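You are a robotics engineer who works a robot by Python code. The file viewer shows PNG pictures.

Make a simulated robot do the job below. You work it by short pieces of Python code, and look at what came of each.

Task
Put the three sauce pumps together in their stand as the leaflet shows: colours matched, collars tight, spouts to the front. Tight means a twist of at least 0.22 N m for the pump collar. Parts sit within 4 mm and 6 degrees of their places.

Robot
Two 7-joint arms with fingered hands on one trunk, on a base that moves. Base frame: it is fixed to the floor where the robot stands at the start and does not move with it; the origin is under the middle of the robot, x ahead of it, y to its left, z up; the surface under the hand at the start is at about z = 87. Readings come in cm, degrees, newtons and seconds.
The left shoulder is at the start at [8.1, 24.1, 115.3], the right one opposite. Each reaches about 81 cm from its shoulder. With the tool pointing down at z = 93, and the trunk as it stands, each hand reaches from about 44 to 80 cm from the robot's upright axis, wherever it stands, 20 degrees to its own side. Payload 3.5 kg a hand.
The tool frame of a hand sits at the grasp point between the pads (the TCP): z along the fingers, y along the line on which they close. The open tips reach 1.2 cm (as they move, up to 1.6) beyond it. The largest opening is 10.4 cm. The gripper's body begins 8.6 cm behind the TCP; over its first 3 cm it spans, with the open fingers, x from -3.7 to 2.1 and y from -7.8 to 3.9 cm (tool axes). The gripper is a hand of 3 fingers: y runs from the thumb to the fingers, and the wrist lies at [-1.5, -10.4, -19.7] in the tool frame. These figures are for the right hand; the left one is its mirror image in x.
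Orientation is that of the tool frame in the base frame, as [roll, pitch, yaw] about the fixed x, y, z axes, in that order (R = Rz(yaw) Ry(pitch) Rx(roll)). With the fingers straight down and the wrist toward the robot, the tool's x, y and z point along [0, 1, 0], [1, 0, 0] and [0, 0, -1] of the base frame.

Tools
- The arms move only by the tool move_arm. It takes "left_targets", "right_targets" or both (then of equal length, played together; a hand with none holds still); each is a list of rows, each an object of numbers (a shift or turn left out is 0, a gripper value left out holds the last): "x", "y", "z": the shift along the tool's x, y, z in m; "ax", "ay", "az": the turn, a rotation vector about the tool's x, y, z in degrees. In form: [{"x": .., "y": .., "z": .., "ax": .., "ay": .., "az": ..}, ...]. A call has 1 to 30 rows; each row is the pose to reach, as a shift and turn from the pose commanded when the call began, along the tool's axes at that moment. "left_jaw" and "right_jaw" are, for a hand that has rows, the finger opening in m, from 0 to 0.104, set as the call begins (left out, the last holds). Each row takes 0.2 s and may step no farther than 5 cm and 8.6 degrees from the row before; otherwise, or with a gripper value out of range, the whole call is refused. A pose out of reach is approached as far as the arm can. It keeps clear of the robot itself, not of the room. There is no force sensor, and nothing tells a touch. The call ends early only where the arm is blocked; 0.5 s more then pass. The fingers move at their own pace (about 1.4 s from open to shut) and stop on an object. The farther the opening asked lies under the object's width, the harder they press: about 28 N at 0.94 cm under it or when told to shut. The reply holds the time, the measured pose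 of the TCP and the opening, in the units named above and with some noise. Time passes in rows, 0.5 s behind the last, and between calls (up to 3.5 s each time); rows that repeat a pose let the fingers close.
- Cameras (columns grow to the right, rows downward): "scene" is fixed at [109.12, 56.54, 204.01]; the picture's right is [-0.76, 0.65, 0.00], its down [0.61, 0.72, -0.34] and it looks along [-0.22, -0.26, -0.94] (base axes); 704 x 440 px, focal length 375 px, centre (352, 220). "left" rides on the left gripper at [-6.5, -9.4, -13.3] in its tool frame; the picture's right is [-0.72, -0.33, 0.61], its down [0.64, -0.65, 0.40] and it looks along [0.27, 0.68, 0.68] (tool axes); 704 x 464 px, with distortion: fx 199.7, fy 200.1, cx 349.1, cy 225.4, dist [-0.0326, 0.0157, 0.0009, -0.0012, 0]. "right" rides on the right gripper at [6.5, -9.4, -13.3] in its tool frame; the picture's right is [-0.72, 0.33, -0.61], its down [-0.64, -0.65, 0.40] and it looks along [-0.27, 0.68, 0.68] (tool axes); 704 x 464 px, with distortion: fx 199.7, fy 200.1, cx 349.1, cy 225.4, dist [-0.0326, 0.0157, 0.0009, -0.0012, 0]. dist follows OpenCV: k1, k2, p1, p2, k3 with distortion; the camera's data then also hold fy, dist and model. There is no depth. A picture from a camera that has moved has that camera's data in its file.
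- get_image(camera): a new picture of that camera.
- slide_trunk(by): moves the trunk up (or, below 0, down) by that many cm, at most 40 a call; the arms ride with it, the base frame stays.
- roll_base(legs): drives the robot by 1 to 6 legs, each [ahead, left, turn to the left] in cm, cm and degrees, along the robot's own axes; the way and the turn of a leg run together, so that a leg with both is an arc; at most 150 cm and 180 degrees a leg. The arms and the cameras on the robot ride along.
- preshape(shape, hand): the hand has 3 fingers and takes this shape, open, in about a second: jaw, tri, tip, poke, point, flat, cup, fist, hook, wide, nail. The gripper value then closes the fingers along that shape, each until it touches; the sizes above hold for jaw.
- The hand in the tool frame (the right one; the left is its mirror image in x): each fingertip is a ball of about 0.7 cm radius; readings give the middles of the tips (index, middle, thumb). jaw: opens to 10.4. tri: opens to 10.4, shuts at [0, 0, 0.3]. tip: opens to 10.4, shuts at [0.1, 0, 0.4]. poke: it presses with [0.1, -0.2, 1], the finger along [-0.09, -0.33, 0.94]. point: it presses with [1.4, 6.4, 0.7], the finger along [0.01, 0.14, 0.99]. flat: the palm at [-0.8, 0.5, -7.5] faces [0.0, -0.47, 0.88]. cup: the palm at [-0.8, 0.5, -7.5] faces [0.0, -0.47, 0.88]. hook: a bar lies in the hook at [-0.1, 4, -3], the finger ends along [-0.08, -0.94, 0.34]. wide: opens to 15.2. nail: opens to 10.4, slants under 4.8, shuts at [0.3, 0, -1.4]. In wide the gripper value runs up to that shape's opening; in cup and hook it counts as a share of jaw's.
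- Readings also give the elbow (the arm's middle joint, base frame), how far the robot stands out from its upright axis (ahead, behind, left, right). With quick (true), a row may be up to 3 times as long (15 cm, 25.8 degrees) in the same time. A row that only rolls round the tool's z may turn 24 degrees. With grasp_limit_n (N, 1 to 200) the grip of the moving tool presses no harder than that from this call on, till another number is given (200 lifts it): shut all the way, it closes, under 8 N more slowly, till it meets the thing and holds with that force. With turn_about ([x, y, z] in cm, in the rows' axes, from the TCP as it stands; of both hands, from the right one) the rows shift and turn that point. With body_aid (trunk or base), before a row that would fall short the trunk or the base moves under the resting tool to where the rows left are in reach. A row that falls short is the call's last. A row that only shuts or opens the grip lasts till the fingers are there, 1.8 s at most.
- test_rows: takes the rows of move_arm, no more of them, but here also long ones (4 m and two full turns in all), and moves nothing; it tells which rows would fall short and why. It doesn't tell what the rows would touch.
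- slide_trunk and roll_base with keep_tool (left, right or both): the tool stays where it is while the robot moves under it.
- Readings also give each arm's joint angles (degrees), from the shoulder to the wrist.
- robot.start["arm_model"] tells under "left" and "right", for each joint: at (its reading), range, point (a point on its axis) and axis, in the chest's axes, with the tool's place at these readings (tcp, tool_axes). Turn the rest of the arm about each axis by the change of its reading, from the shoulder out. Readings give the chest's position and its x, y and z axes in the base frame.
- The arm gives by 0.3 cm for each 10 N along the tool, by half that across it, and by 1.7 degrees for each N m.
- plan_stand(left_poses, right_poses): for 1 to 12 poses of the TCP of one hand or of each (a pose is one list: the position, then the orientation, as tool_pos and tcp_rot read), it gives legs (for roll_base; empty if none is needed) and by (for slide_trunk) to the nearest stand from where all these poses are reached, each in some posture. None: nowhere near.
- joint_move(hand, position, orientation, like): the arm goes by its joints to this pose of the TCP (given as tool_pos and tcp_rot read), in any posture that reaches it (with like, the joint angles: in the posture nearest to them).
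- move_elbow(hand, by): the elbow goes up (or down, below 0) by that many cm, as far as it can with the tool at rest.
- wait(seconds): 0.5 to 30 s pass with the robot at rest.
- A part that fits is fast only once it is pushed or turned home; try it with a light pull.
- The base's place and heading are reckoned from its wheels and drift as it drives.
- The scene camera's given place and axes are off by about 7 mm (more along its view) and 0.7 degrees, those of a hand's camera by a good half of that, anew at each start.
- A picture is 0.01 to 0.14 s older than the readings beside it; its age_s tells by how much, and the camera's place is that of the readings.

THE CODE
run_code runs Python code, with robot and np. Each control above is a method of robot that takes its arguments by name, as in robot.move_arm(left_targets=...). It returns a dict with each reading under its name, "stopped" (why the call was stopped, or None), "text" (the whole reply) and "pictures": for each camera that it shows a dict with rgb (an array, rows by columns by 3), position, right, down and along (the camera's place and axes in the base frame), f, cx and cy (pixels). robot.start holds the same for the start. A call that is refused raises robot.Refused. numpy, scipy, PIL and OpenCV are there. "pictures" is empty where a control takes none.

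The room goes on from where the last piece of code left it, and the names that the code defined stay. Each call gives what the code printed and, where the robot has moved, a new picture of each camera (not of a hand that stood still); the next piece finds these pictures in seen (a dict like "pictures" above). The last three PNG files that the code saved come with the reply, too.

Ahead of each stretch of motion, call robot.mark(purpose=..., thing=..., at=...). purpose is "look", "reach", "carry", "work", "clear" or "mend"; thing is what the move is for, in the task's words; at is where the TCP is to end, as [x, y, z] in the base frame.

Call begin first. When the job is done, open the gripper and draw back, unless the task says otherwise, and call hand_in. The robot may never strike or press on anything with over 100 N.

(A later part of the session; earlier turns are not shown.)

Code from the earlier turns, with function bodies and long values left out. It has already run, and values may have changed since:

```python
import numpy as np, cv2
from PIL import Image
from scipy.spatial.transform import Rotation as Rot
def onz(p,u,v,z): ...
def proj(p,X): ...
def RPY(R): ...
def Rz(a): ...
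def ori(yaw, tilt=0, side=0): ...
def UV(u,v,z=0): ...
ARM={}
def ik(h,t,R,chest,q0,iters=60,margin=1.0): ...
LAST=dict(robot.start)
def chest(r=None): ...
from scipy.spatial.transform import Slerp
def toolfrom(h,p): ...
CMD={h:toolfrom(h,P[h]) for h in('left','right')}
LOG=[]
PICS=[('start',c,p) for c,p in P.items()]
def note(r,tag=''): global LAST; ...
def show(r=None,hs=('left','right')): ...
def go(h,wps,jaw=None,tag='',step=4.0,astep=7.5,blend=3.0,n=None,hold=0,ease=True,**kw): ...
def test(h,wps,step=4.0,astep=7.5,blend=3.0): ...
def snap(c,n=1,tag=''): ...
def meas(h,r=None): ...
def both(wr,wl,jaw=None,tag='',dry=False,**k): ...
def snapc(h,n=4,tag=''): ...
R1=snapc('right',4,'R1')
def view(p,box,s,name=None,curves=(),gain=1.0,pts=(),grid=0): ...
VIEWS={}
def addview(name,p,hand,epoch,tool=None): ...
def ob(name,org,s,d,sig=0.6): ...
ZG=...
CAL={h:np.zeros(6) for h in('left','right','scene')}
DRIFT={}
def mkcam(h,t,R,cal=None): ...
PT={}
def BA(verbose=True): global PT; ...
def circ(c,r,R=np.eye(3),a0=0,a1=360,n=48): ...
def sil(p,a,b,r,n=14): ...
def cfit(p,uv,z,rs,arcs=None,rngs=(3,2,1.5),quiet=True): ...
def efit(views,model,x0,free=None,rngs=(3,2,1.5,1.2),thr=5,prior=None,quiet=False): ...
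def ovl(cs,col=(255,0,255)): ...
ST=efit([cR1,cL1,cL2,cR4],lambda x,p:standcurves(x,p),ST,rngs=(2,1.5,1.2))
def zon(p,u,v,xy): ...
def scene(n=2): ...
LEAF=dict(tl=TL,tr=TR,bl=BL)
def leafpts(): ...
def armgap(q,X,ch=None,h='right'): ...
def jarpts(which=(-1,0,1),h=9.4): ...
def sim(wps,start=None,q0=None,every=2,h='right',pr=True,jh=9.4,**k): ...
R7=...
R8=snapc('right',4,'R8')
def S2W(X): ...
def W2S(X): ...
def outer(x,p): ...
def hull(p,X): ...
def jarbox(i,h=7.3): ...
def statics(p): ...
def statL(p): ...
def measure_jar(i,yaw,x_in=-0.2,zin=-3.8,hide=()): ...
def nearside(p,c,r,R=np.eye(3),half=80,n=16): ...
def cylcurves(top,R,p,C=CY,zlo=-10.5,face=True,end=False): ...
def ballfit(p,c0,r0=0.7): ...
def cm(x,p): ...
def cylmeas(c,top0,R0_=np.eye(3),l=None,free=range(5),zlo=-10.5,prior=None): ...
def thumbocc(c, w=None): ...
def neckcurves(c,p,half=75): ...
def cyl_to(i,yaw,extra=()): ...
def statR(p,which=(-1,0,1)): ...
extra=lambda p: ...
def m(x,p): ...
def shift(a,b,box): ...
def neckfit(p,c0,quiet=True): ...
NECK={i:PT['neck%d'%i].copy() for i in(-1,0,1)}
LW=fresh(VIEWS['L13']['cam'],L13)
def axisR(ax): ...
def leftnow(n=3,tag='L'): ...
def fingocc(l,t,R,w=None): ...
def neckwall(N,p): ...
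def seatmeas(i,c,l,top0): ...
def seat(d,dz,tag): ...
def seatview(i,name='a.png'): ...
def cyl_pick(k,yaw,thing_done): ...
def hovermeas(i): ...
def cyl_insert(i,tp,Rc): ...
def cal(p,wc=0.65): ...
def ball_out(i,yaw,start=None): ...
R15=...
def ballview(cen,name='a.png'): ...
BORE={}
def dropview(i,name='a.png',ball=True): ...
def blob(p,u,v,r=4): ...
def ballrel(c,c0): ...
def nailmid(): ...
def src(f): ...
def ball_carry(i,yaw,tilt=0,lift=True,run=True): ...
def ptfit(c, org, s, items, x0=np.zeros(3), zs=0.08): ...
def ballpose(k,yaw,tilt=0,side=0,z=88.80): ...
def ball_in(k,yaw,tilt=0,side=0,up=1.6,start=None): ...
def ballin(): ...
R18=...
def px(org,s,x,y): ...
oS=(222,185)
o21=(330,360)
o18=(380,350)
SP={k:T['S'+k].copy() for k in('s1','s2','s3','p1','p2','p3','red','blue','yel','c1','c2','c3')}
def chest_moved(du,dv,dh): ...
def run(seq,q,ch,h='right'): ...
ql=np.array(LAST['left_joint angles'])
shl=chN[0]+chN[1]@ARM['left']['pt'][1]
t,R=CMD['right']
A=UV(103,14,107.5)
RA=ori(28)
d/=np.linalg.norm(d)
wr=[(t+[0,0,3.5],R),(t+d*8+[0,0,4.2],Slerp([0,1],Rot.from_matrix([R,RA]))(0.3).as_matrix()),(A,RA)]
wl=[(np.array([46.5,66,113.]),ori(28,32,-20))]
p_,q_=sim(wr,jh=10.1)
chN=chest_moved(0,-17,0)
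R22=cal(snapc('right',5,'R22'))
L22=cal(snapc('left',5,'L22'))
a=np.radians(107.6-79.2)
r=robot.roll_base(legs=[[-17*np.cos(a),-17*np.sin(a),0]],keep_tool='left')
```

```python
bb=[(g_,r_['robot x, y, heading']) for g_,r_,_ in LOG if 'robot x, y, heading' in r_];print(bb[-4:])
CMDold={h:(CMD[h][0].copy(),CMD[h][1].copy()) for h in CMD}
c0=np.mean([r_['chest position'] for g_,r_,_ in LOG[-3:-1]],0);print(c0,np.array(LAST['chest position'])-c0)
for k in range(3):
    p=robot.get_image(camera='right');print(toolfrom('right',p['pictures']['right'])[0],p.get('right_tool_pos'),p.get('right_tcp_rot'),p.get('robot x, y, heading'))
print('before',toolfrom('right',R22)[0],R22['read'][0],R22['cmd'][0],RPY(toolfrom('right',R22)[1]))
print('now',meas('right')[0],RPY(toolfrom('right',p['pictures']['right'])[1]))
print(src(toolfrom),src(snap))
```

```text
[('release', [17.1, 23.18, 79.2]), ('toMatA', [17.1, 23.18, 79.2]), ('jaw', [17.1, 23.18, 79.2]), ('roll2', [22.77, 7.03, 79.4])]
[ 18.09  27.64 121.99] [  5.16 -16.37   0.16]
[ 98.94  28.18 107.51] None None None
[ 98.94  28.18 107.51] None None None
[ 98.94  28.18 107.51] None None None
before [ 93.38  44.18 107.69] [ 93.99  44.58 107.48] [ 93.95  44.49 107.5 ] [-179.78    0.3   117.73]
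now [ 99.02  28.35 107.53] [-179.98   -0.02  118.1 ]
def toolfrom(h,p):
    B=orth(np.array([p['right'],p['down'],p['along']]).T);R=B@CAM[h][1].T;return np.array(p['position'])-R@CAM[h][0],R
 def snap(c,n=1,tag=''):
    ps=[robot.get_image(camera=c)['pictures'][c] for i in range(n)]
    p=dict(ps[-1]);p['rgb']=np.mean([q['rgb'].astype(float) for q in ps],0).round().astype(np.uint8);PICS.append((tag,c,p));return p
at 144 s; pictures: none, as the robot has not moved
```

```python
CMD['right']=(np.array([99.06,28.29,107.5]),ori(28.05))
R23=cal(snapc('right',5,'R23'));L23=cal(snapc('left',5,'L23'));S23=scene(4)
view(R22,(220,290,470,464),6,'a.png',[],1.7,grid=10);
view(R23,(130,195,410,464),5,'b.png',[],1.7,grid=10);
view(R23,(255,200,405,330),9,'c.png',[],1.8,grid=10);
```

```text
at 144 s; pictures: a.png, b.png, c.png
```

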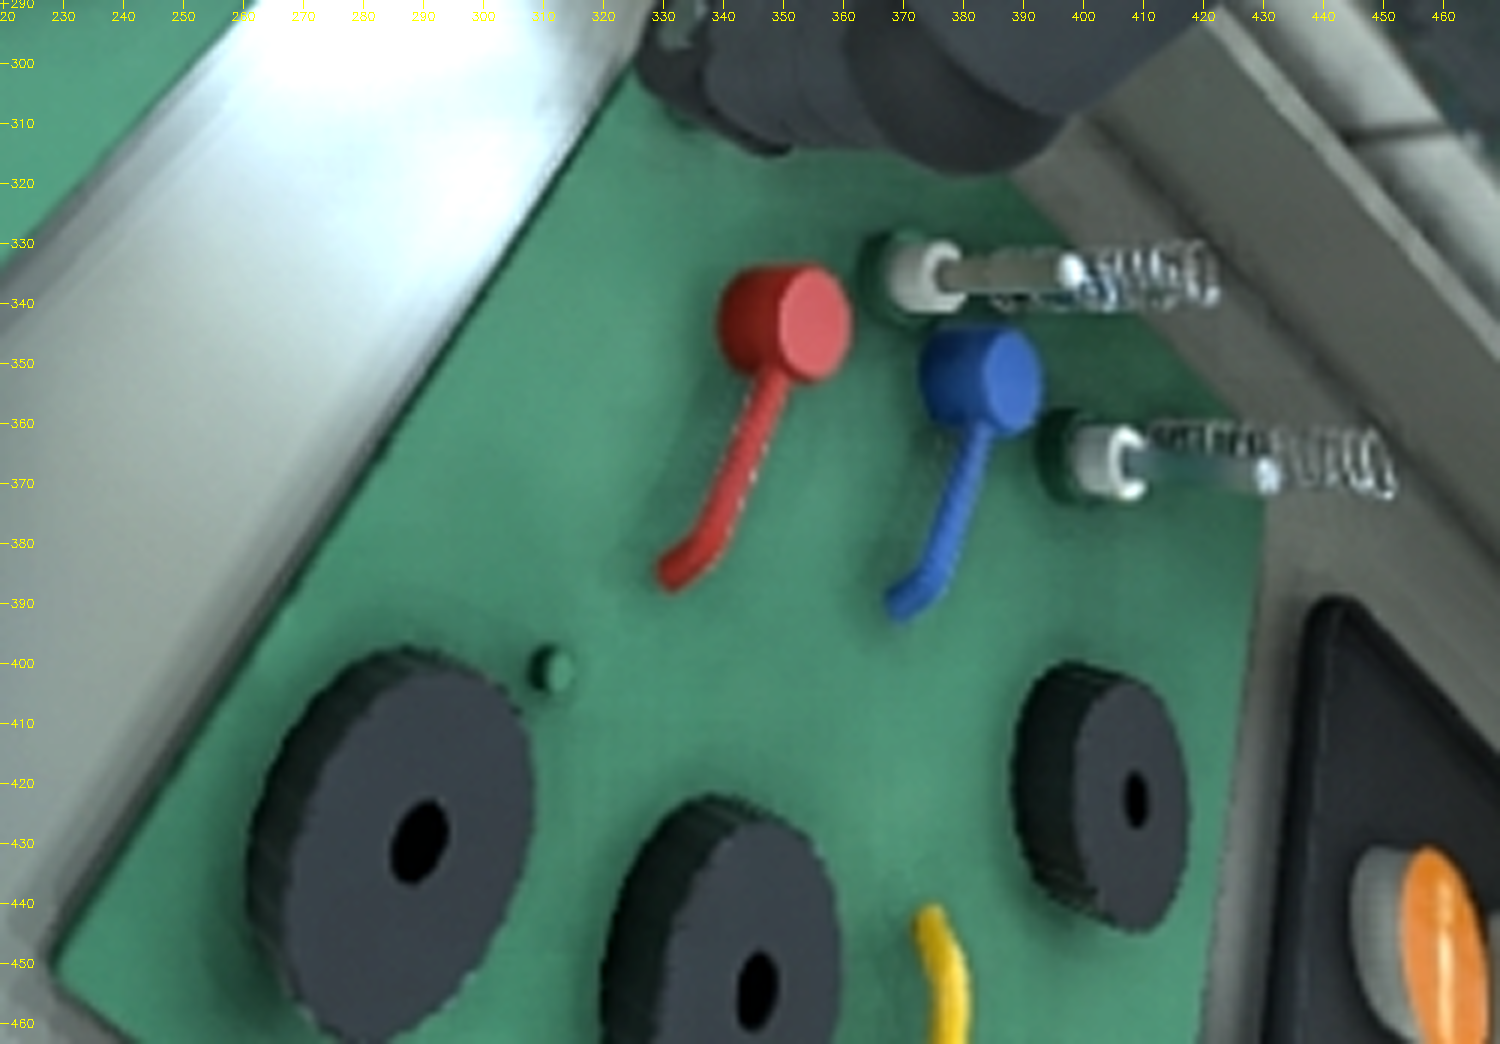

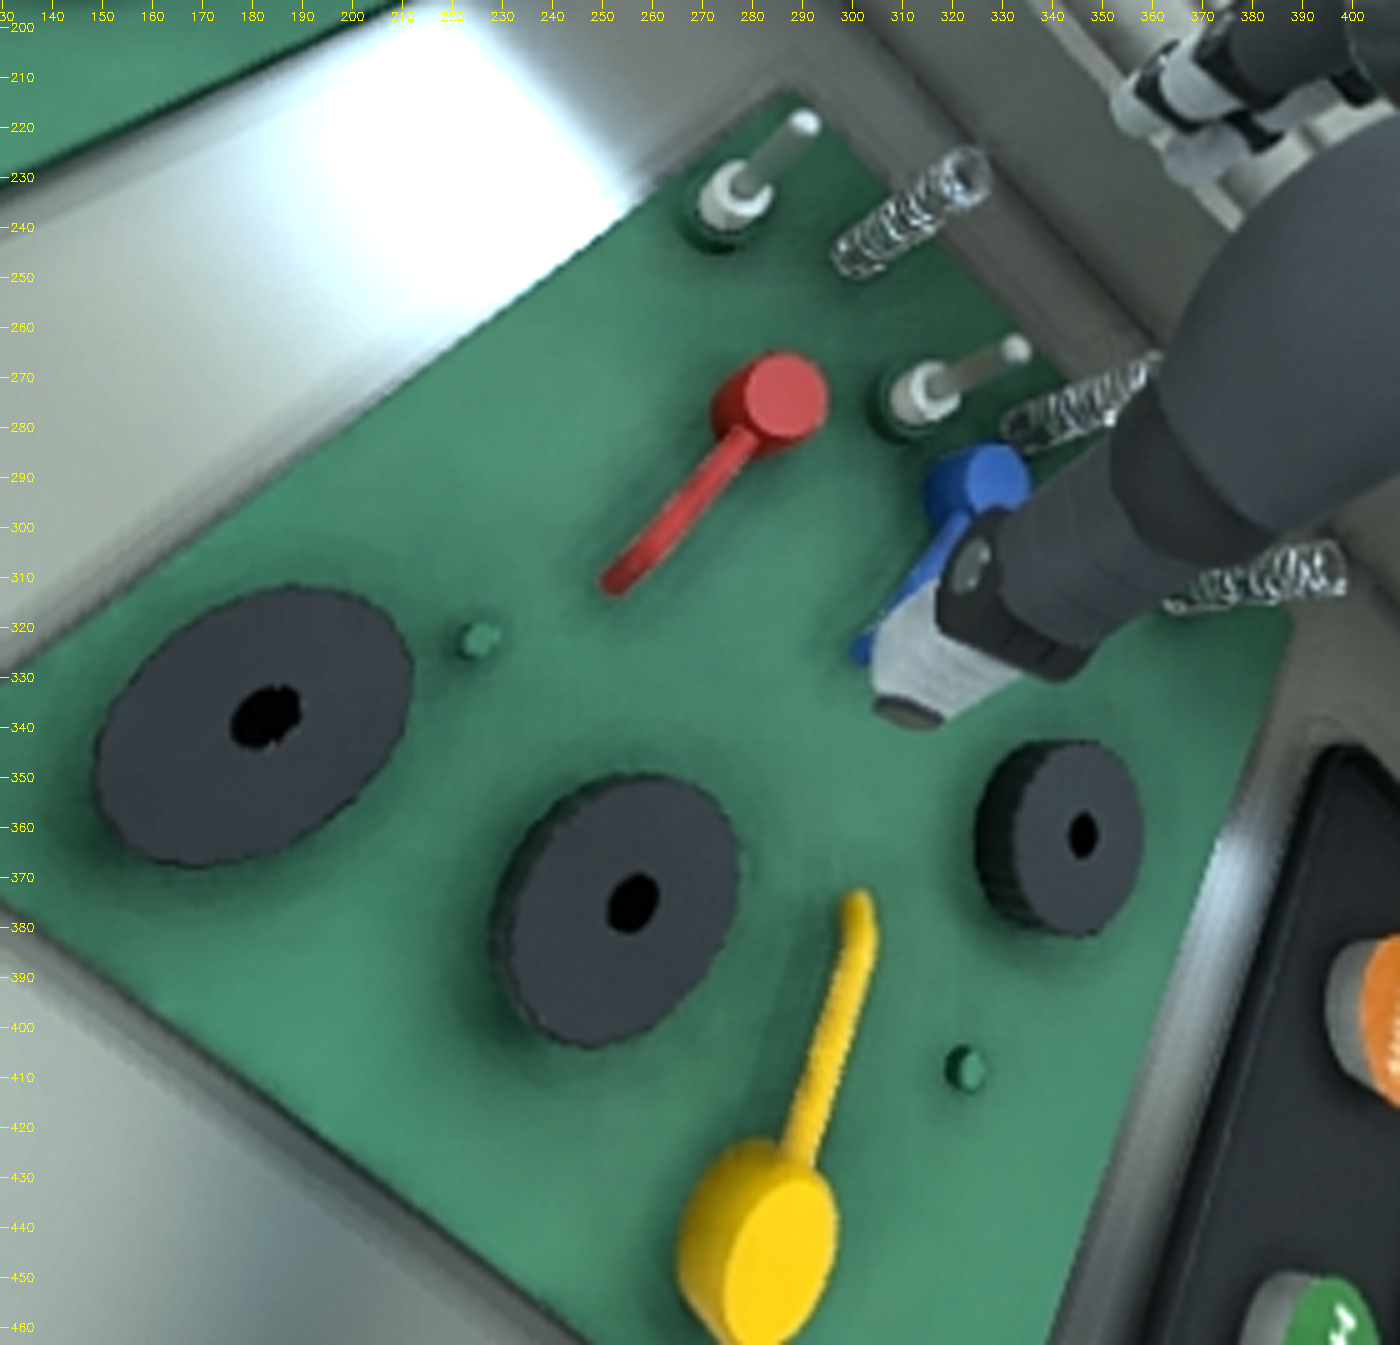

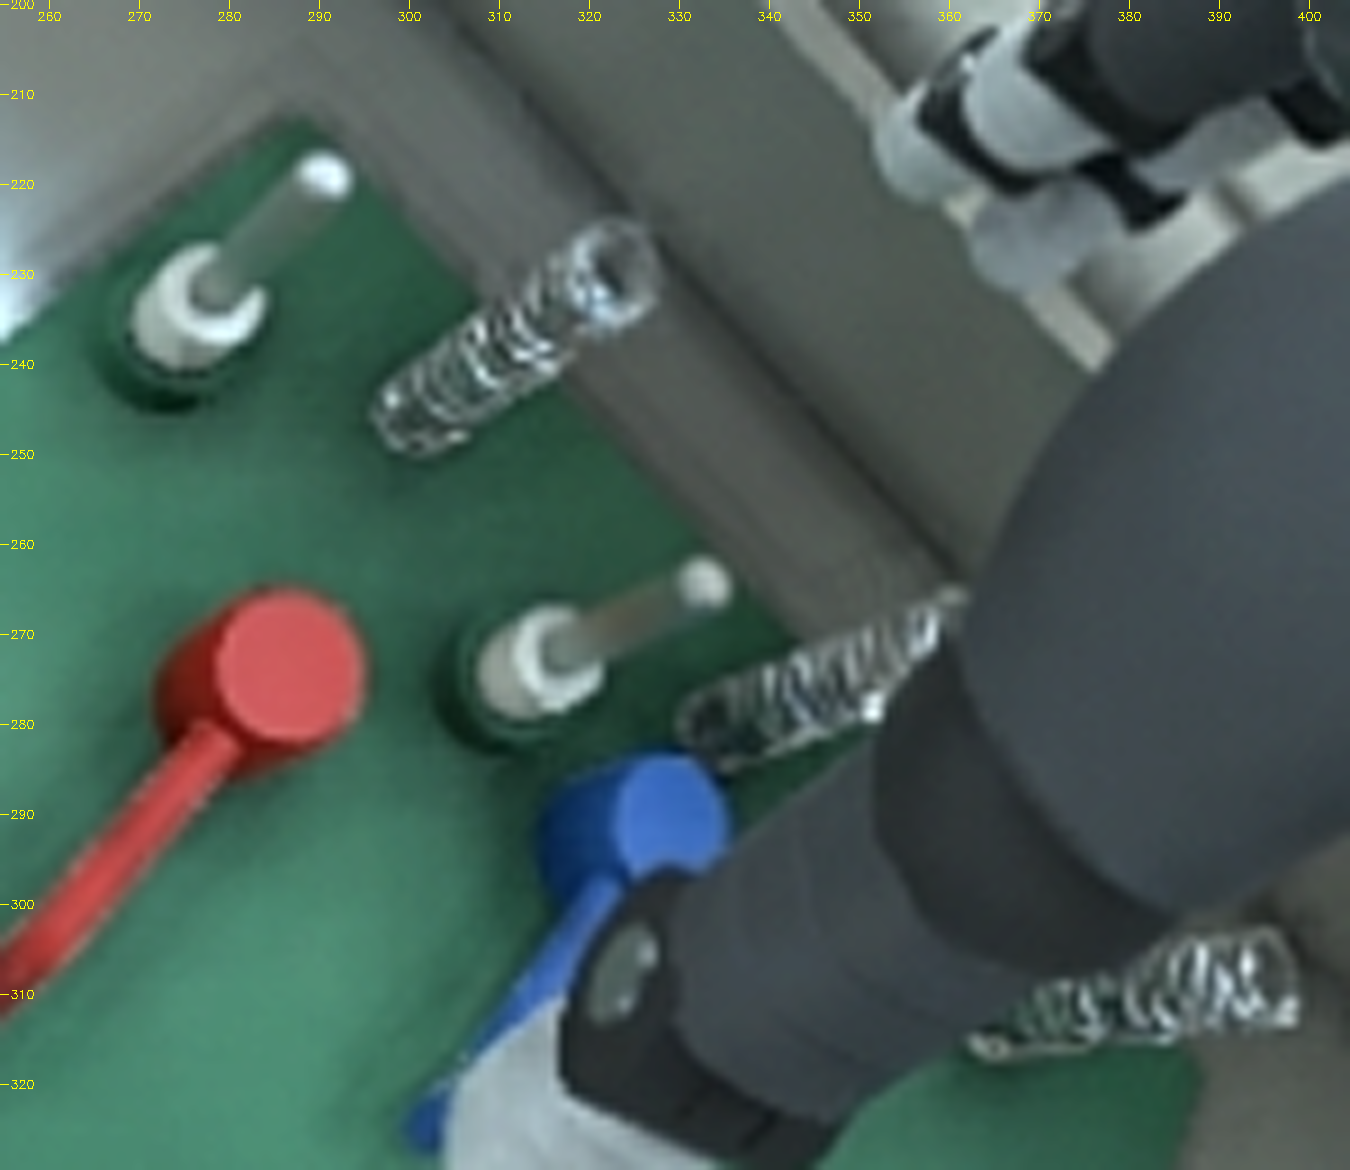

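```python
print({k:(v['hand'],v['epoch'],len(v['obs'])) for k,v in VIEWS.items()},ZG,DRIFT,CAL)
view(L23,(390,120,704,330),4,'a.png',[(circ(BORE[i],2.13),(0,255,255)) for i in(-1,0,1)]+[(circ(PT[k],0.9),(255,0,255)) for k in('ring1','ring2','ring3')],1.3,grid=10);
view(L22,(390,120,704,330),4,'b.png',[(circ(BORE[i],2.13),(0,255,255)) for i in(-1,0,1)]+[(circ(PT[k],0.9),(255,0,255)) for k in('ring1','ring2','ring3')],1.3,grid=10);
A=view(R22,(60,120,330,340),3,None,[(circ(PT[k],0.9),(255,0,255)) for k in('ring1','ring2','ring3')]+[circ(PT['hold1'],1.8)],1.3,grid=20);B=view(R23,(0,60,270,280),3,None,[(circ(PT[k],0.9),(255,0,255)) for k in('ring1','ring2','ring3')]+[circ(PT['hold1'],1.8)],1.3,grid=20)
Image.fromarray(np.hstack([A,B])).save('c.png')
```

```text
{'S': ('scene', 0, 26), 'R0': ('right', 0, 14), 'L0': ('left', 0, 16), 'R1': ('right', 1, 23), 'L1': ('left', 1, 24), 'R2': ('right', 1, 8), 'L2': ('left', 1, 29), 'R4': ('right', 1, 14), 'R7': ('right', 1, 5), 'R8': ('right', 1, 6), 'R6': ('right', 1, 7), 'R10': ('right', 1, 8), 'R13': ('right', 1, 15), 'L13': ('left', 1, 15), 'L7': ('left', 1, 11)} {'cyl': ['cyl1', 'cyl2', 'cyl3'], 'jar': ['jarR', 'jarY', 'jarB'], 'col': ['col1', 'col2', 'col3'], 'ring': ['ring1', 'ring2', 'ring3'], 'ball': ['ball1', 'ball2', 'ball3'], 'top': ['sRF', 'sRB', 'sLB', 'sLF', 'rFL', 'rFR', 'rBL', 'rBR', 'yFL', 'yFR', 'yBL', 'yBR', 'bFL', 'bFR', 'bBL', 'bBR'], 'neck': ['neck-1', 'neck0', 'neck1'], 'tray': ['trLF', 'trRF']} {0: array([-0.38,  0.4 ,  0.61])} {'left': array([ 0.12, -0.35, -0.59,  0.05,  0.01,  0.05]), 'right': array([ 0.09, -0.57, -0.18,  0.19, -0.35,  0.21]), 'scene': array([ 0.06, -0.32, -0.17,  0.08,  0.41,  0.11])}
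at 144 s; pictures: a.png, b.png, c.png
```

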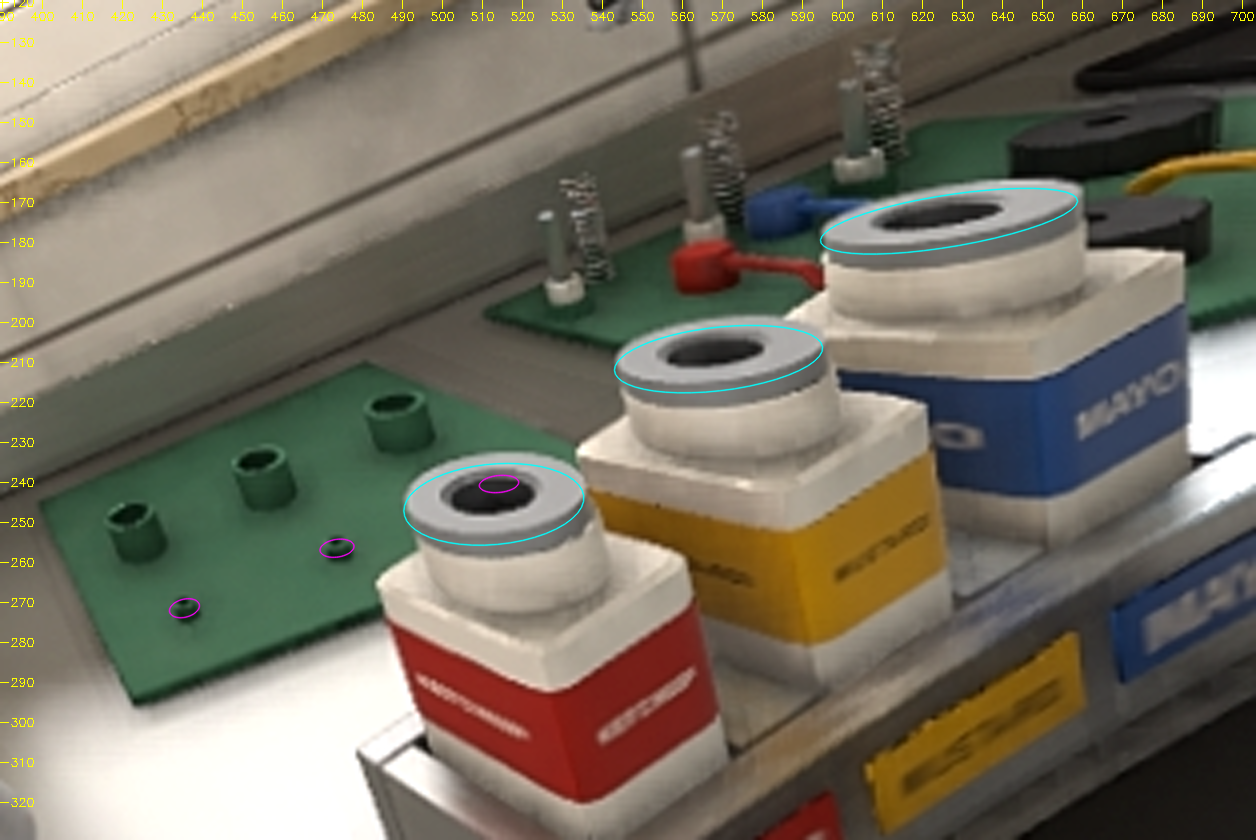

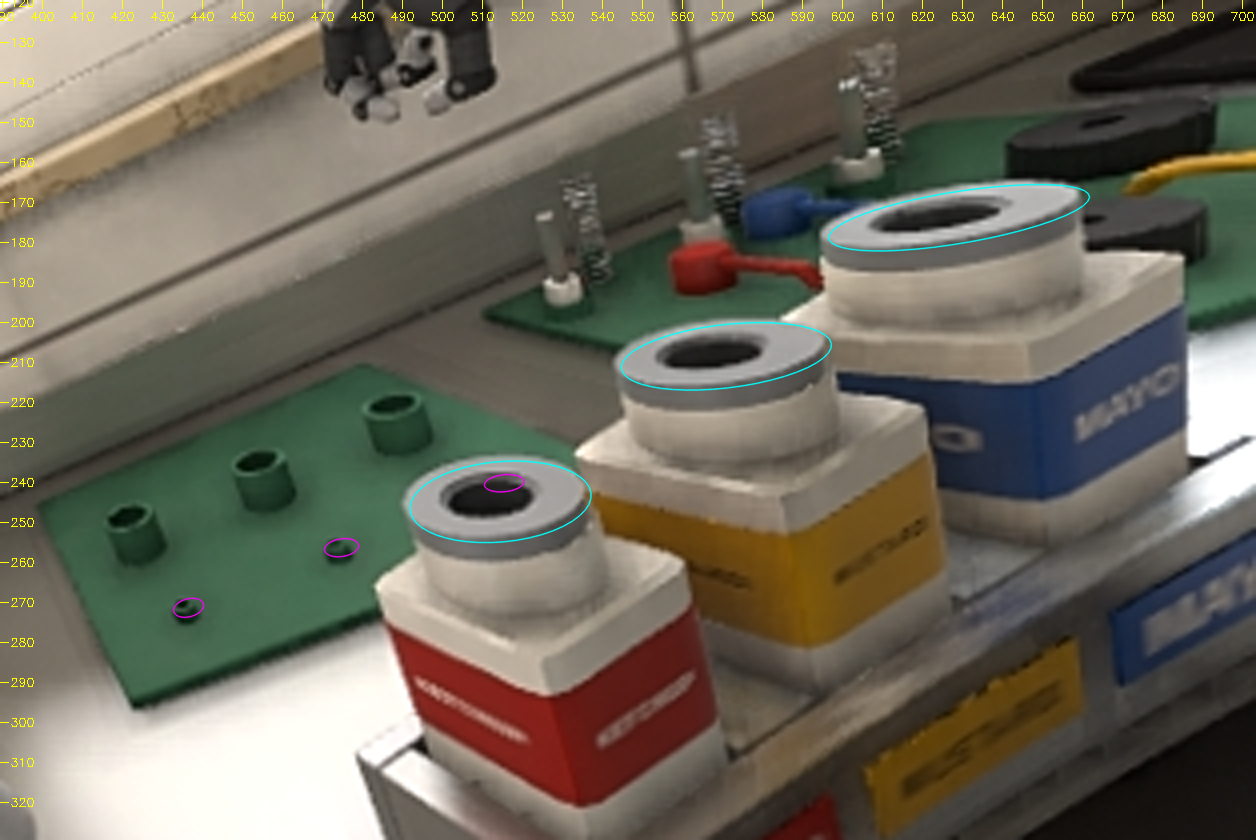

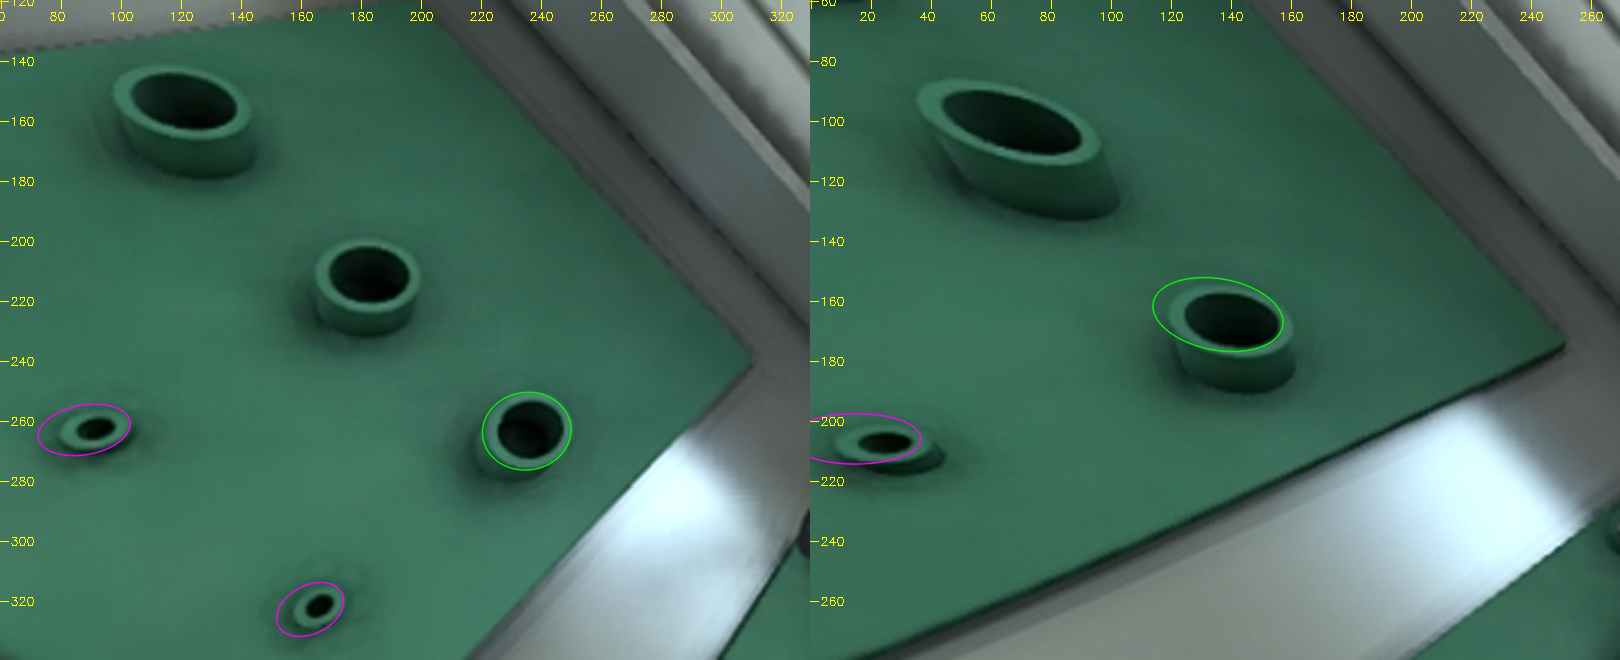

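```python
import copy
BK=dict(CAL=copy.deepcopy(CAL),PT=copy.deepcopy(PT),DRIFT=copy.deepcopy(DRIFT),BORE=copy.deepcopy(BORE))
for nm,h,ep in[('R18','right',1),('R21','right',1),('R22','right',1),('R23','right',2),('L22','left',1),('L23','left',2)]:
    p=globals()[nm];addview(nm,p,h,ep,p['tool'])
ob('R22',(220,290),6,dict(col1=(419,842),col2=(757,991),col3=(1135,800),red=(813,322),blue=(1011,380),p2=(1070,270),p3=(1267,473),peg1=(558,668)),0.4)
ob('R22',(220,290),6,dict(s2=(1204,273),s3=(1381,463),redtip=(670,577),bluetip=(898,607),yeltip=(930,918)),1.0)
ob('R22',(60,120),3,dict(ring2=(96,429),ring1=(320,606)),0.5)
ob('R23',(130,195),5,dict(col1=(266,717),col2=(633,903),col3=(1083,835),peg1=(482,637),peg2=(970,1069)),0.4)
ob('R23',(130,195),5,dict(redtip=(612,582),yeltip=(858,903),bluetip=(862,655)),1.0)
ob('R23',(255,200),9,dict(p1=(324,176),p2=(704,583),red=(290,664),blue=(671,817)),0.4)
ob('R23',(255,200),9,dict(s1=(613,268),s1b=(415,412),s2b=(715,728),s3=(1262,975)),0.8)
ob('R23',(0,60),3,dict(ring1=(75,442)),0.6)
ob('R21',o21,6,dict(p1=(834,231),col1=(249,370)),0.4);ob('R21',o21,6,dict(s1=(957,460),s1b=(674,369),red=(618,495)),0.8)
ob('R18',o18,6,dict(p1=(750,301)),0.5);ob('R18',o18,6,dict(s1=(985,345)),1.5)
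ob('L23',(390,120),4,dict(p1=(546,215),p2=(692,152),p3=(850,85),col3=(1107,120)),0.5)
ob('L22',(390,120),4,dict(p1=(544,216),p2=(689,153),p3=(848,84),col3=(1103,121)),0.5)
ob('S',oS,8,dict(p1=(762,828),p2=(546,693),p3=(339,557),red=(704,686),blue=(495,648),yel=(628,206),peg1=(870,512)),0.4)
ob('S',oS,8,dict(s1=(608,825),s2=(397,690),s3=(185,557),redtip=(795,552),bluetip=(597,522),yeltip=(583,370),peg2=(484,272),s2b=(436,742)),0.7)
def autoc(nm,k,X,rs,arcs=None,sig=0.35):
    p=VIEWS[nm]['p'];uv,c,r=cfit(p,proj(p,X)[0],X[2],rs,arcs,rngs=(4,3,2,1.5));VIEWS[nm]['obs'][k]=(uv[0],uv[1],sig);print(nm,k,c.round(2),r.round(2))
autoc('R22','hold1',PT['hold1'],[1.3,1.72]);autoc('R23','hold1',onz(R23,*px((0,60),3,423,320),91.1),[1.3,1.72])
autoc('R22','hold2',onz(R22,*px((60,120),3,368,274),91.1),[1.3,1.72]);autoc('R23','hold2',onz(R23,*px((0,60),3,205,122),91.1),[1.3,1.72])
autoc('R18','hold1',onz(R18,202,295,91.1),[1.3,1.72]);autoc('R18','hold2',onz(R18,66,124,91.1),[1.3,1.72])
autoc('R23','yel',onz(R23,*px((130,195),5,780,1262),90.43),[1.4])
def borefit(p,i):
    B=BORE[i];x=efit([p],lambda x,p:[circ([x[0],x[1],B[2]-.15],1.0)]+[nearside(p,np.r_[x[:2],B[2]],2.13,half=-80)[:0],circ([x[0],x[1],B[2]],2.13,a0=(a:=np.degrees(np.arctan2(*(B-p['position'])[1::-1])))-95,a1=a+95)][1:],B[:2],quiet=True)
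    return np.r_[x,B[2]]
for nm,ii in[('R21',(0,1)),('L22',(-1,0,1)),('L23',(-1,0,1))]:
    for i in ii:
        p=VIEWS[nm]['p'];X=borefit(p,i);uv=proj(p,X)[0];VIEWS[nm]['obs'][f'bore{i}']=(uv[0],uv[1],0.35);print(nm,i,X-BORE[i])
for i in(-1,0,1):
    uv=proj(LW,BORE[i])[0];PT[f'bore{i}']=BORE[i].copy()
ZG.update(pis=['p1','p2','p3'],spr=['s1','s2','s3'],sprb=['s1b','s2b'],head=['red','blue','yel'],bore=['bore-1','bore0','bore1'],hold=['hold1','hold2'],tips=['redtip','bluetip','yeltip'],peg=['peg1','peg2'])
BA(False)
for k in('p1','p2','p3','s1','s1b','s2','s2b','s3','red','blue','yel','redtip','bluetip','yeltip','col1','col2','col3','peg1','peg2','bore-1','bore0','bore1','neck-1','neck0','neck1'): print(k,PT[k].round(2))
```

```text
R22 hold1 [90.79 50.69 91.06] [1.34 1.34]
R23 hold1 [90.92 50.36 91.1 ] [1.34 1.34]
R22 hold2 [87.77 59.61 91.1 ] [1.35 1.35]
R23 hold2 [87.95 59.26 91.1 ] [1.35 1.76]
R18 hold1 [90.77 50.7  91.1 ] [1.35 1.75]
R18 hold2 [87.8  59.55 91.1 ] [1.34 1.76]
R23 yel [92.19 12.17 90.43] [1.34]
R21 0 [ 0.08 -0.11  0.  ]
R21 1 [ 0.13 -0.18  0.  ]
L22 -1 [ 0.5 -0.1  0. ]
L22 0 [ 0.42 -0.01  0.  ]
L22 1 [0.36 0.06 0.  ]
L23 -1 [ 0.66 -0.41  0.  ]
L23 0 [ 0.59 -0.31  0.  ]
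L23 1 [ 0.54 -0.21  0.  ]
S rms 0.34 dp [-0. -0.  0. -0. -0. -0.] []
R0 rms 0.43 dp [ 0.    0.    0.   -0.01 -0.02 -0.01] []
L0 rms 0.44 dp [-0.   -0.    0.02 -0.02 -0.04  0.  ] []
R1 rms 0.34 dp [ 0.02 -0.01  0.01  0.03 -0.05 -0.06] []
L1 rms 0.38 dp [-0.03  0.01 -0.02  0.    0.03  0.04] []
R2 rms 0.18 dp [ 0.04 -0.04  0.07 -0.03 -0.01  0.03] []
L2 rms 0.44 dp [-0.01  0.02  0.03 -0.    0.02 -0.03] []
R4 rms 0.45 dp [ 0.01 -0.01 -0.03 -0.04 -0.02  0.06] []
R7 rms 0.23 dp [-0.01  0.05  0.02 -0.01 -0.02 -0.  ] []
R8 rms 0.16 dp [-0.   -0.01 -0.02 -0.03 -0.01 -0.03] []
R6 rms 0.43 dp [ 0.01 -0.02 -0.08 -0.04  0.02  0.  ] []
R10 rms 0.47 dp [-0.03 -0.02 -0.    0.01  0.03 -0.02] []
R13 rms 0.31 dp [ 0.05  0.02 -0.01 -0.01 -0.06 -0.02] []
L13 rms 0.4 dp [ 0.04 -0.03  0.02 -0.08 -0.05  0.05] [('sRF', [-1.6, -0.2])]
L7 rms 0.33 dp [ 0.01  0.02  0.    0.05  0.   -0.02] []
R18 rms 0.24 dp [-0.03  0.03 -0.04  0.02  0.    0.02] []
R21 rms 0.26 dp [0.01 0.07 0.04 0.04 0.02 0.02] []
R22 rms 0.21 dp [-0.06  0.01  0.02  0.02  0.07 -0.02] []
R23 rms 0.24 dp [ 0.01 -0.01  0.02  0.01 -0.01 -0.  ] []
L22 rms 0.2 dp [-0.02 -0.05 -0.01 -0.    0.05 -0.07] []
L23 rms 0.25 dp [-0.01  0.01 -0.03  0.02 -0.    0.01] []
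left [ 0.15 -0.46 -0.55 -0.01 -0.04  0.03] +- [0.1  0.11 0.12 0.09 0.08 0.09]
right [ 0.1  -0.6  -0.2   0.19 -0.32  0.17] +- [0.05 0.05 0.1  0.07 0.06 0.08]
scene [-0.06 -0.18 -0.09  0.03  0.36  0.11] +- [0.4  0.39 0.27 0.2  0.21 0.19]
drift {0: array([-0.34,  0.34,  0.6 ]), 2: array([-0.14,  0.09,  0.1 ])}
p1 [103.46  36.98  95.83]
p2 [106.47  28.01  95.82]
p3 [109.51  19.04  95.83]
s1 [107.54  33.58  96.4 ]
s1b [107.75  33.65  88.26]
s2 [110.73  24.69  96.4 ]
s2b [110.76  24.75  88.26]
s3 [113.73  15.72  96.4 ]
red [101.6   30.22  90.63]
blue [106.98  24.07  90.64]
yel [92.03 12.5  90.64]
redtip [95.43 27.84 88.86]
bluetip [100.78  21.87  88.86]
yeltip [97.43 16.36 88.86]
col1 [87.91 29.32 90.42]
col2 [92.37 21.01 90.42]
col3 [103.79  13.27  90.42]
peg1 [92.22 28.38 88.56]
peg2 [98.22 10.37 88.56]
bore-1 [ 68.41  38.08 104.04]
bore0 [ 63.18  45.51 104.04]
bore1 [ 58.01  52.82 104.04]
neck-1 [ 68.34  38.15 102.99]
neck0 [ 63.08  45.47 103.  ]
neck1 [ 57.88  52.74 103.  ]
at 144 s; pictures: none, as the robot has not moved
```

```python
d2=DRIFT[2].copy();o_=np.array([17,23,0.])
def E2(X): return Rz(-d2[2])@(np.array(X,float)-o_-[d2[0],d2[1],0])+o_
def E2cam(c):
    q=dict(c);q['position']=E2(c['position'])
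    for k in('right','down','along'): q[k]=Rz(-d2[2])@c[k]
    return q
CUR=2;PT={k:E2(v) for k,v in PT.items()};DRIFT[1]=np.r_[E2(o_)[:2]-o_[:2],-d2[2]];DRIFT[0]=DRIFT[0]+DRIFT[1];del DRIFT[2]
import io,contextlib
with contextlib.redirect_stdout(io.StringIO()): BA(False)
print(DRIFT)
ST=np.array(ST,float);ST[:2]=E2(np.r_[ST[:2],0])[:2];ST[2]-=d2[2]
for i in(-1,0,1): NECK[i]=E2(NECK[i]);BORE[i]=(E2(BORE[i])+PT[f'bore{i}'])/2
for k in LEAF: LEAF[k]=E2(LEAF[k])
cS=VIEWS['S']['cam'];cS={k:v for k,v in cS.items() if k not in('f32','occ')}
LW={k:v for k,v in VIEWS['L23']['cam'].items() if k not in('f32','occ')};LREF=L23
LBOX=[((410,238,440,265),91),((443,224,470,252),91),((476,211,502,231),91),((412,278,440,305),88),((250,385,325,430),92),((548,325,600,375),91),((604,276,662,330),91),((664,250,703,295),91),((530,290,570,320),97)]
print(BORE,NECK,ST)
for k in('p1','p2','p3','s1','s1b','s2','s2b','s3','red','blue','yel','col1','col2','col3'): print(k,PT[k].round(2))
l=leftnow()
print([(i,t,c) for i,(t,c,p) in enumerate(PICS)][:60])
Image.fromarray(np.vstack([np.hstack([R7['rgb'],R8['rgb']]),np.hstack([R1['rgb'],R15['rgb']])])).save('a.png')
```

```text
{0: array([-0.21,  0.25,  0.5 ]), 1: array([ 0.14, -0.09, -0.1 ])}
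{-1: array([ 68.54,  37.91, 104.  ]), 0: array([ 63.32,  45.35, 104.02]), 1: array([ 58.15,  52.67, 104.02])} {-1: array([ 68.52,  37.99, 103.03]), 0: array([ 63.29,  45.32, 103.04]), 1: array([ 58.12,  52.58, 103.04])} [ 63.33  45.39 125.45  93.85   2.93   9.01]
p1 [103.62  36.73  95.83]
p2 [106.61  27.75  95.82]
p3 [109.64  18.78  95.83]
s1 [107.69  33.32  96.4 ]
s1b [107.9   33.39  88.26]
s2 [110.87  24.42  96.4 ]
s2b [110.9   24.48  88.26]
s3 [113.86  15.46  96.4 ]
red [101.74  29.98  90.63]
blue [107.12  23.81  90.64]
yel [92.15 12.28 90.64]
col1 [88.06 29.09 90.42]
col2 [92.5  20.78 90.42]
col3 [103.9   13.02  90.42]
  left drift [-0.  0.  0. -0. -0. -0.] 9
[(0, 'start', 'scene'), (1, 'start', 'right'), (2, 'start', 'left'), (3, 'leaflet', 'right'), (4, '', 'scene'), (5, 'R1', 'right'), (6, 'L1', 'left'), (7, 'R2', 'right'), (8, 'L2', 'left'), (9, 'R3', 'right'), (10, 'R4', 'right'), (11, 'L4', 'left'), (12, 'R5', 'right'), (13, 'L5', 'left'), (14, '', 'scene'), (15, 'R6', 'right'), (16, 'L6', 'left'), (17, 'jar', 'right'), (18, 'jar', 'left'), (19, '', 'left'), (20, 'R7', 'right'), (21, 'L7', 'left'), (22, 'R8', 'right'), (23, 'L8', 'left'), (24, 'L9', 'left'), (25, '', 'right'), (26, 'jar', 'right'), (27, 'jar', 'left'), (28, '', 'left'), (29, 'R10', 'right'), (30, 'R11', 'right'), (31, 'L11', 'left'), (32, '', 'right'), (33, 'R12', 'right'), (34, 'L12', 'left'), (35, 'R13', 'right'), (36, 'L13', 'left'), (37, 'R14', 'right'), (38, 'L', 'left'), (39, '', 'right'), (40, 'L', 'left'), (41, 'atcyl2', 'right'), (42, 'hov', 'right'), (43, 'L', 'left'), (44, '', 'right'), (45, 'L', 'left'), (46, '', 'right'), (47, 'L', 'left'), (48, 'atcyl3', 'right'), (49, 'hov', 'right'), (50, 'L', 'left'), (51, '', 'right'), (52, 'L', 'left'), (53, '', 'right'), (54, 'L', 'left'), (55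, 'R15', 'right'), (56, 'L15', 'left'), (57, 'ball', 'right'), (58, 'ball', 'right'), (59, 'drop', 'right')]
at 144 s; pictures: a.png
```

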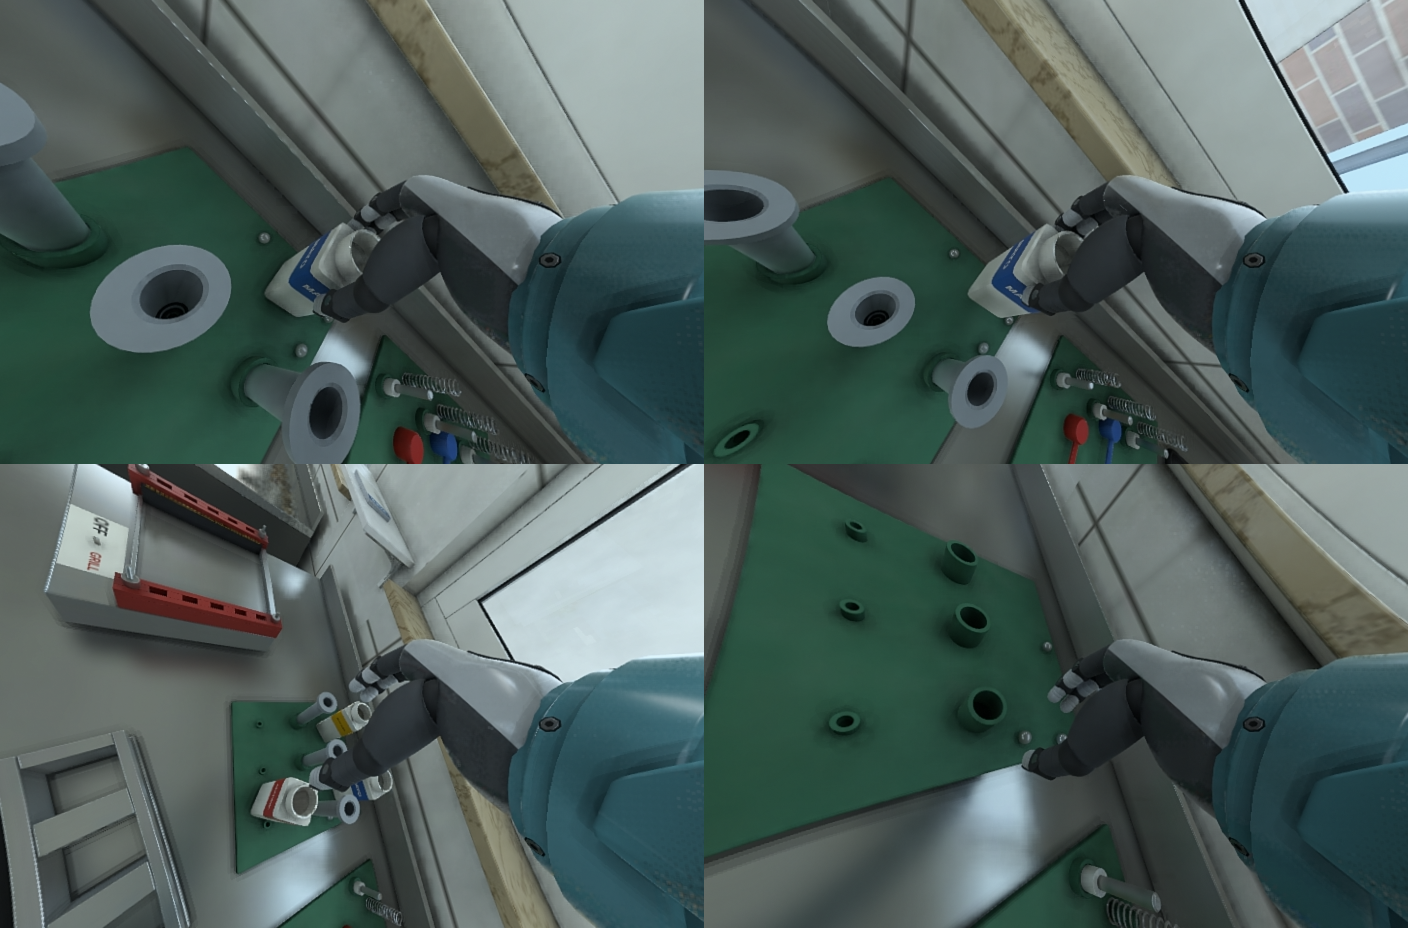

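```python
c7=VIEWS['R7']['cam'];c2=PT['cyl2']
A=view(c7,(130,255,215,335),8,None,[],2.5);B=view(c7,(130,255,215,335),8,None,[circ(c2-[0,0,d],1.0) for d in(0.15,4,8,10,12)],2.5)
Image.fromarray(np.hstack([A,B])).save('a.png')
p=PICS[3][2];Image.fromarray(p['rgb']).resize((1408,928),Image.BICUBIC).save('b.png')
import os;print(sorted(os.listdir('.')))
```

```text
['.link', '.mark', '.new', '.shown', 'a.png', 'b.png', 'c.png', 'now.json', 'pics', 'printed.txt']
at 144 s; pictures: a.png, b.png
```

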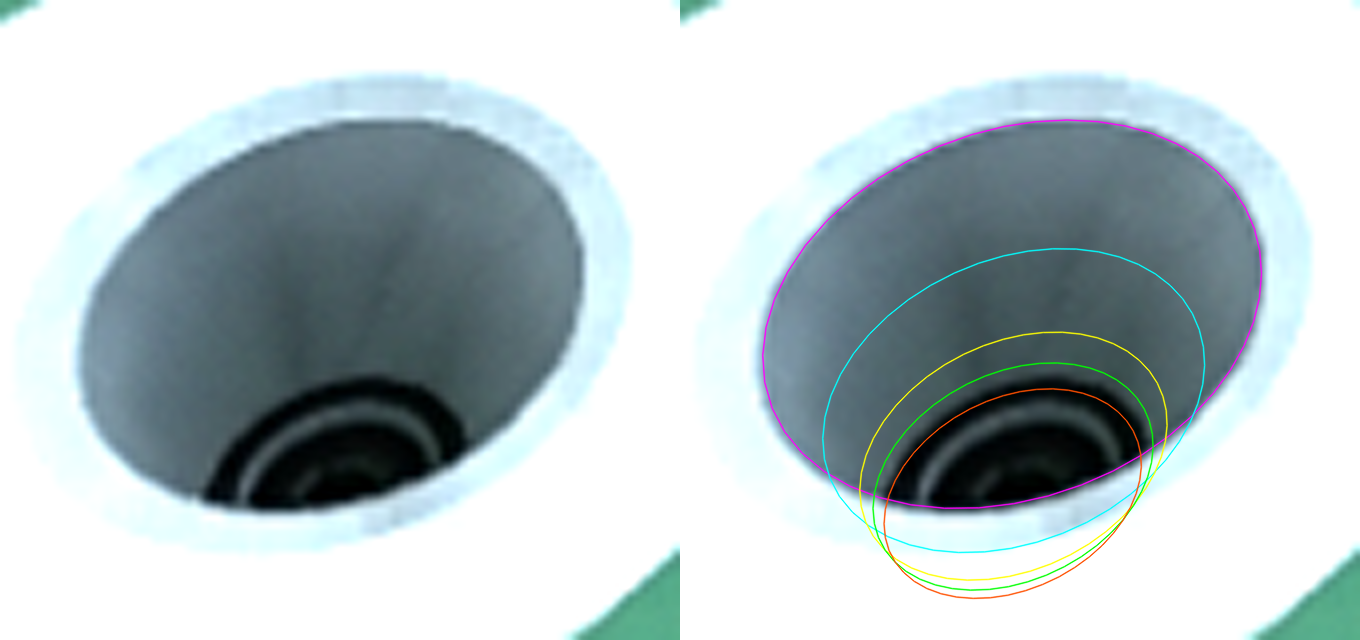

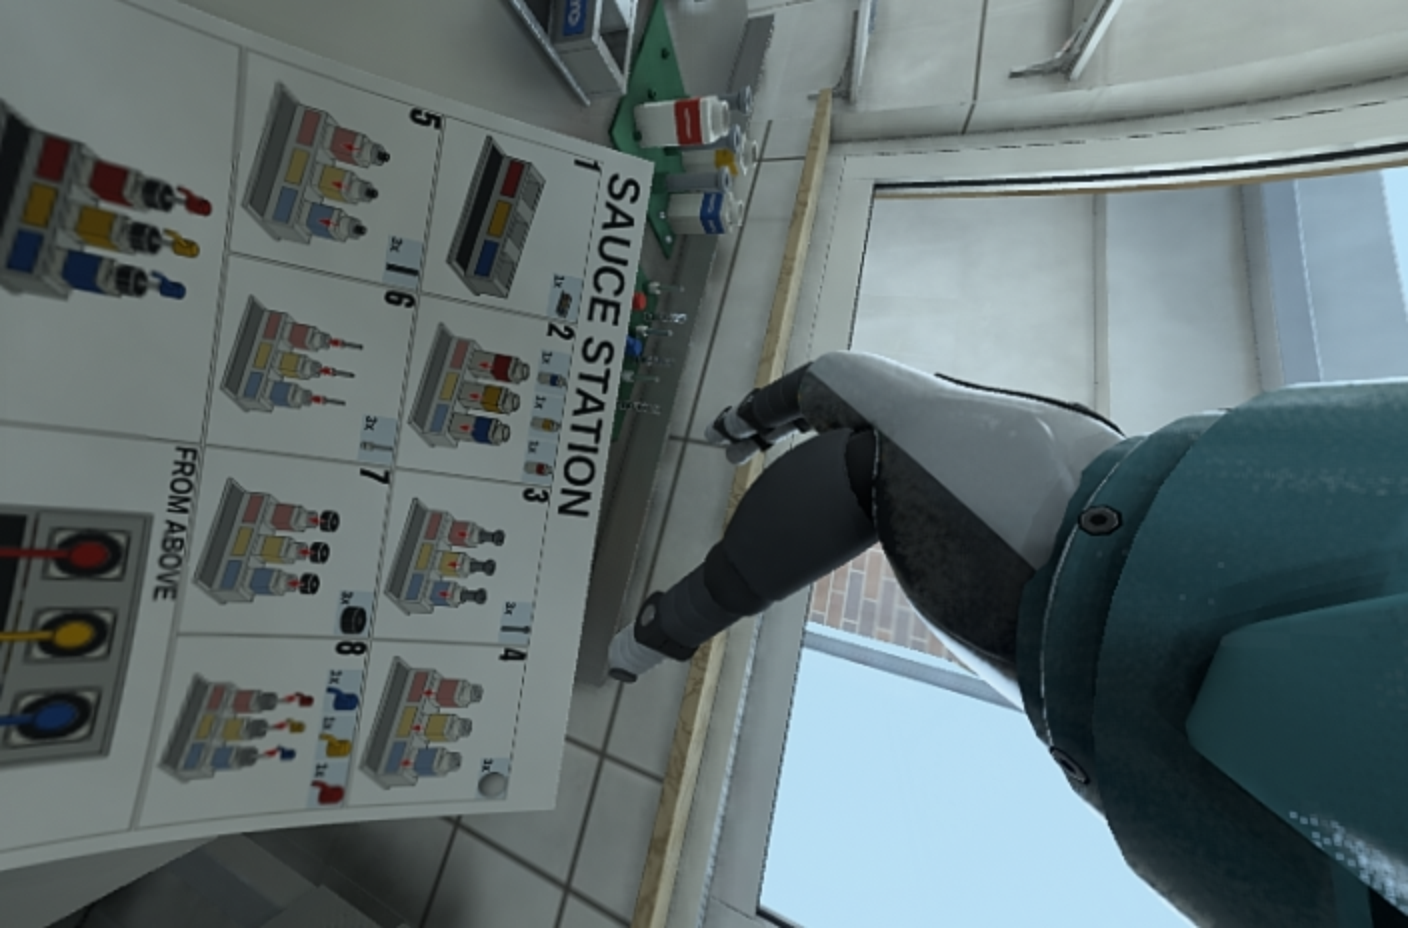

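```python
SPR={k:np.r_[(PT[k][:2]+PT.get(k+'b',PT[k])[:2])/2,96.4] for k in('s1','s2','s3')}
GS=np.array([-0.22,0.1,0.0])
def sprpose(k,yaw,tilt=0):
    R=ori(yaw,tilt);return SPR[k]+[0,0,-0.95]-R@GS,R
g,Rg=sprpose('s1',33);t,R=CMD['right']
w=[(g+[0,0,4.5],Rg),(g,Rg)];sim(w,blend=1.8,step=3.5,pr=False)
def sprview(k,name='a.png',top=None,box=(285,205,405,325)):
    c=cal(snapc('right',4,'spr'));top=SPR[k] if top is None else top
    A=view(c,box,6,None,[],1.8);B=view(c,box,6,None,ovl([circ(top,.8),circ(top-[0,0,8.2],.8)]+sil(c,top,top-[0,0,8.2],.8)),1.8)
    Image.fromarray(np.hstack([A,B])).save(name);return c
if test('right',w):
    robot.mark(purpose='reach',thing='spring',at=g.tolist())
    go('right',w,jaw=3.8,tag='toS1',blend=1.8,step=3.0,hold=1,grasp_limit_n=8);show(hs=['right']);print(LAST['right_fingertips'])
    c=sprview('s1');print(c['tool'][0]-g)
```

```text
rows 6 max err 0.02 min leaf 4.4 min jars 25.5 min margin 43.0 q end [ 69.  81. -72.  45.  85. -45.  13.]
6 every row is in reach
t 145.7 stopped: None
  right [107.85, 33.36, 95.56] [-179.8, -0.2, 122.9] w 3.8 q [68.1, 80.9, -69.1, 44.2, 85.3, -45.4, 12.0] elbow [77.58, 9.97, 119.18] | cmd [107.59  33.49  95.45]
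[[0.59, 2.64, 0.37], [-1.03, 2.55, 0.44], [-0.06, -2.73, 0.3]]
[ 0.07 -0.05  0.03]
at 146 s; pictures: scene, right, a.png
```

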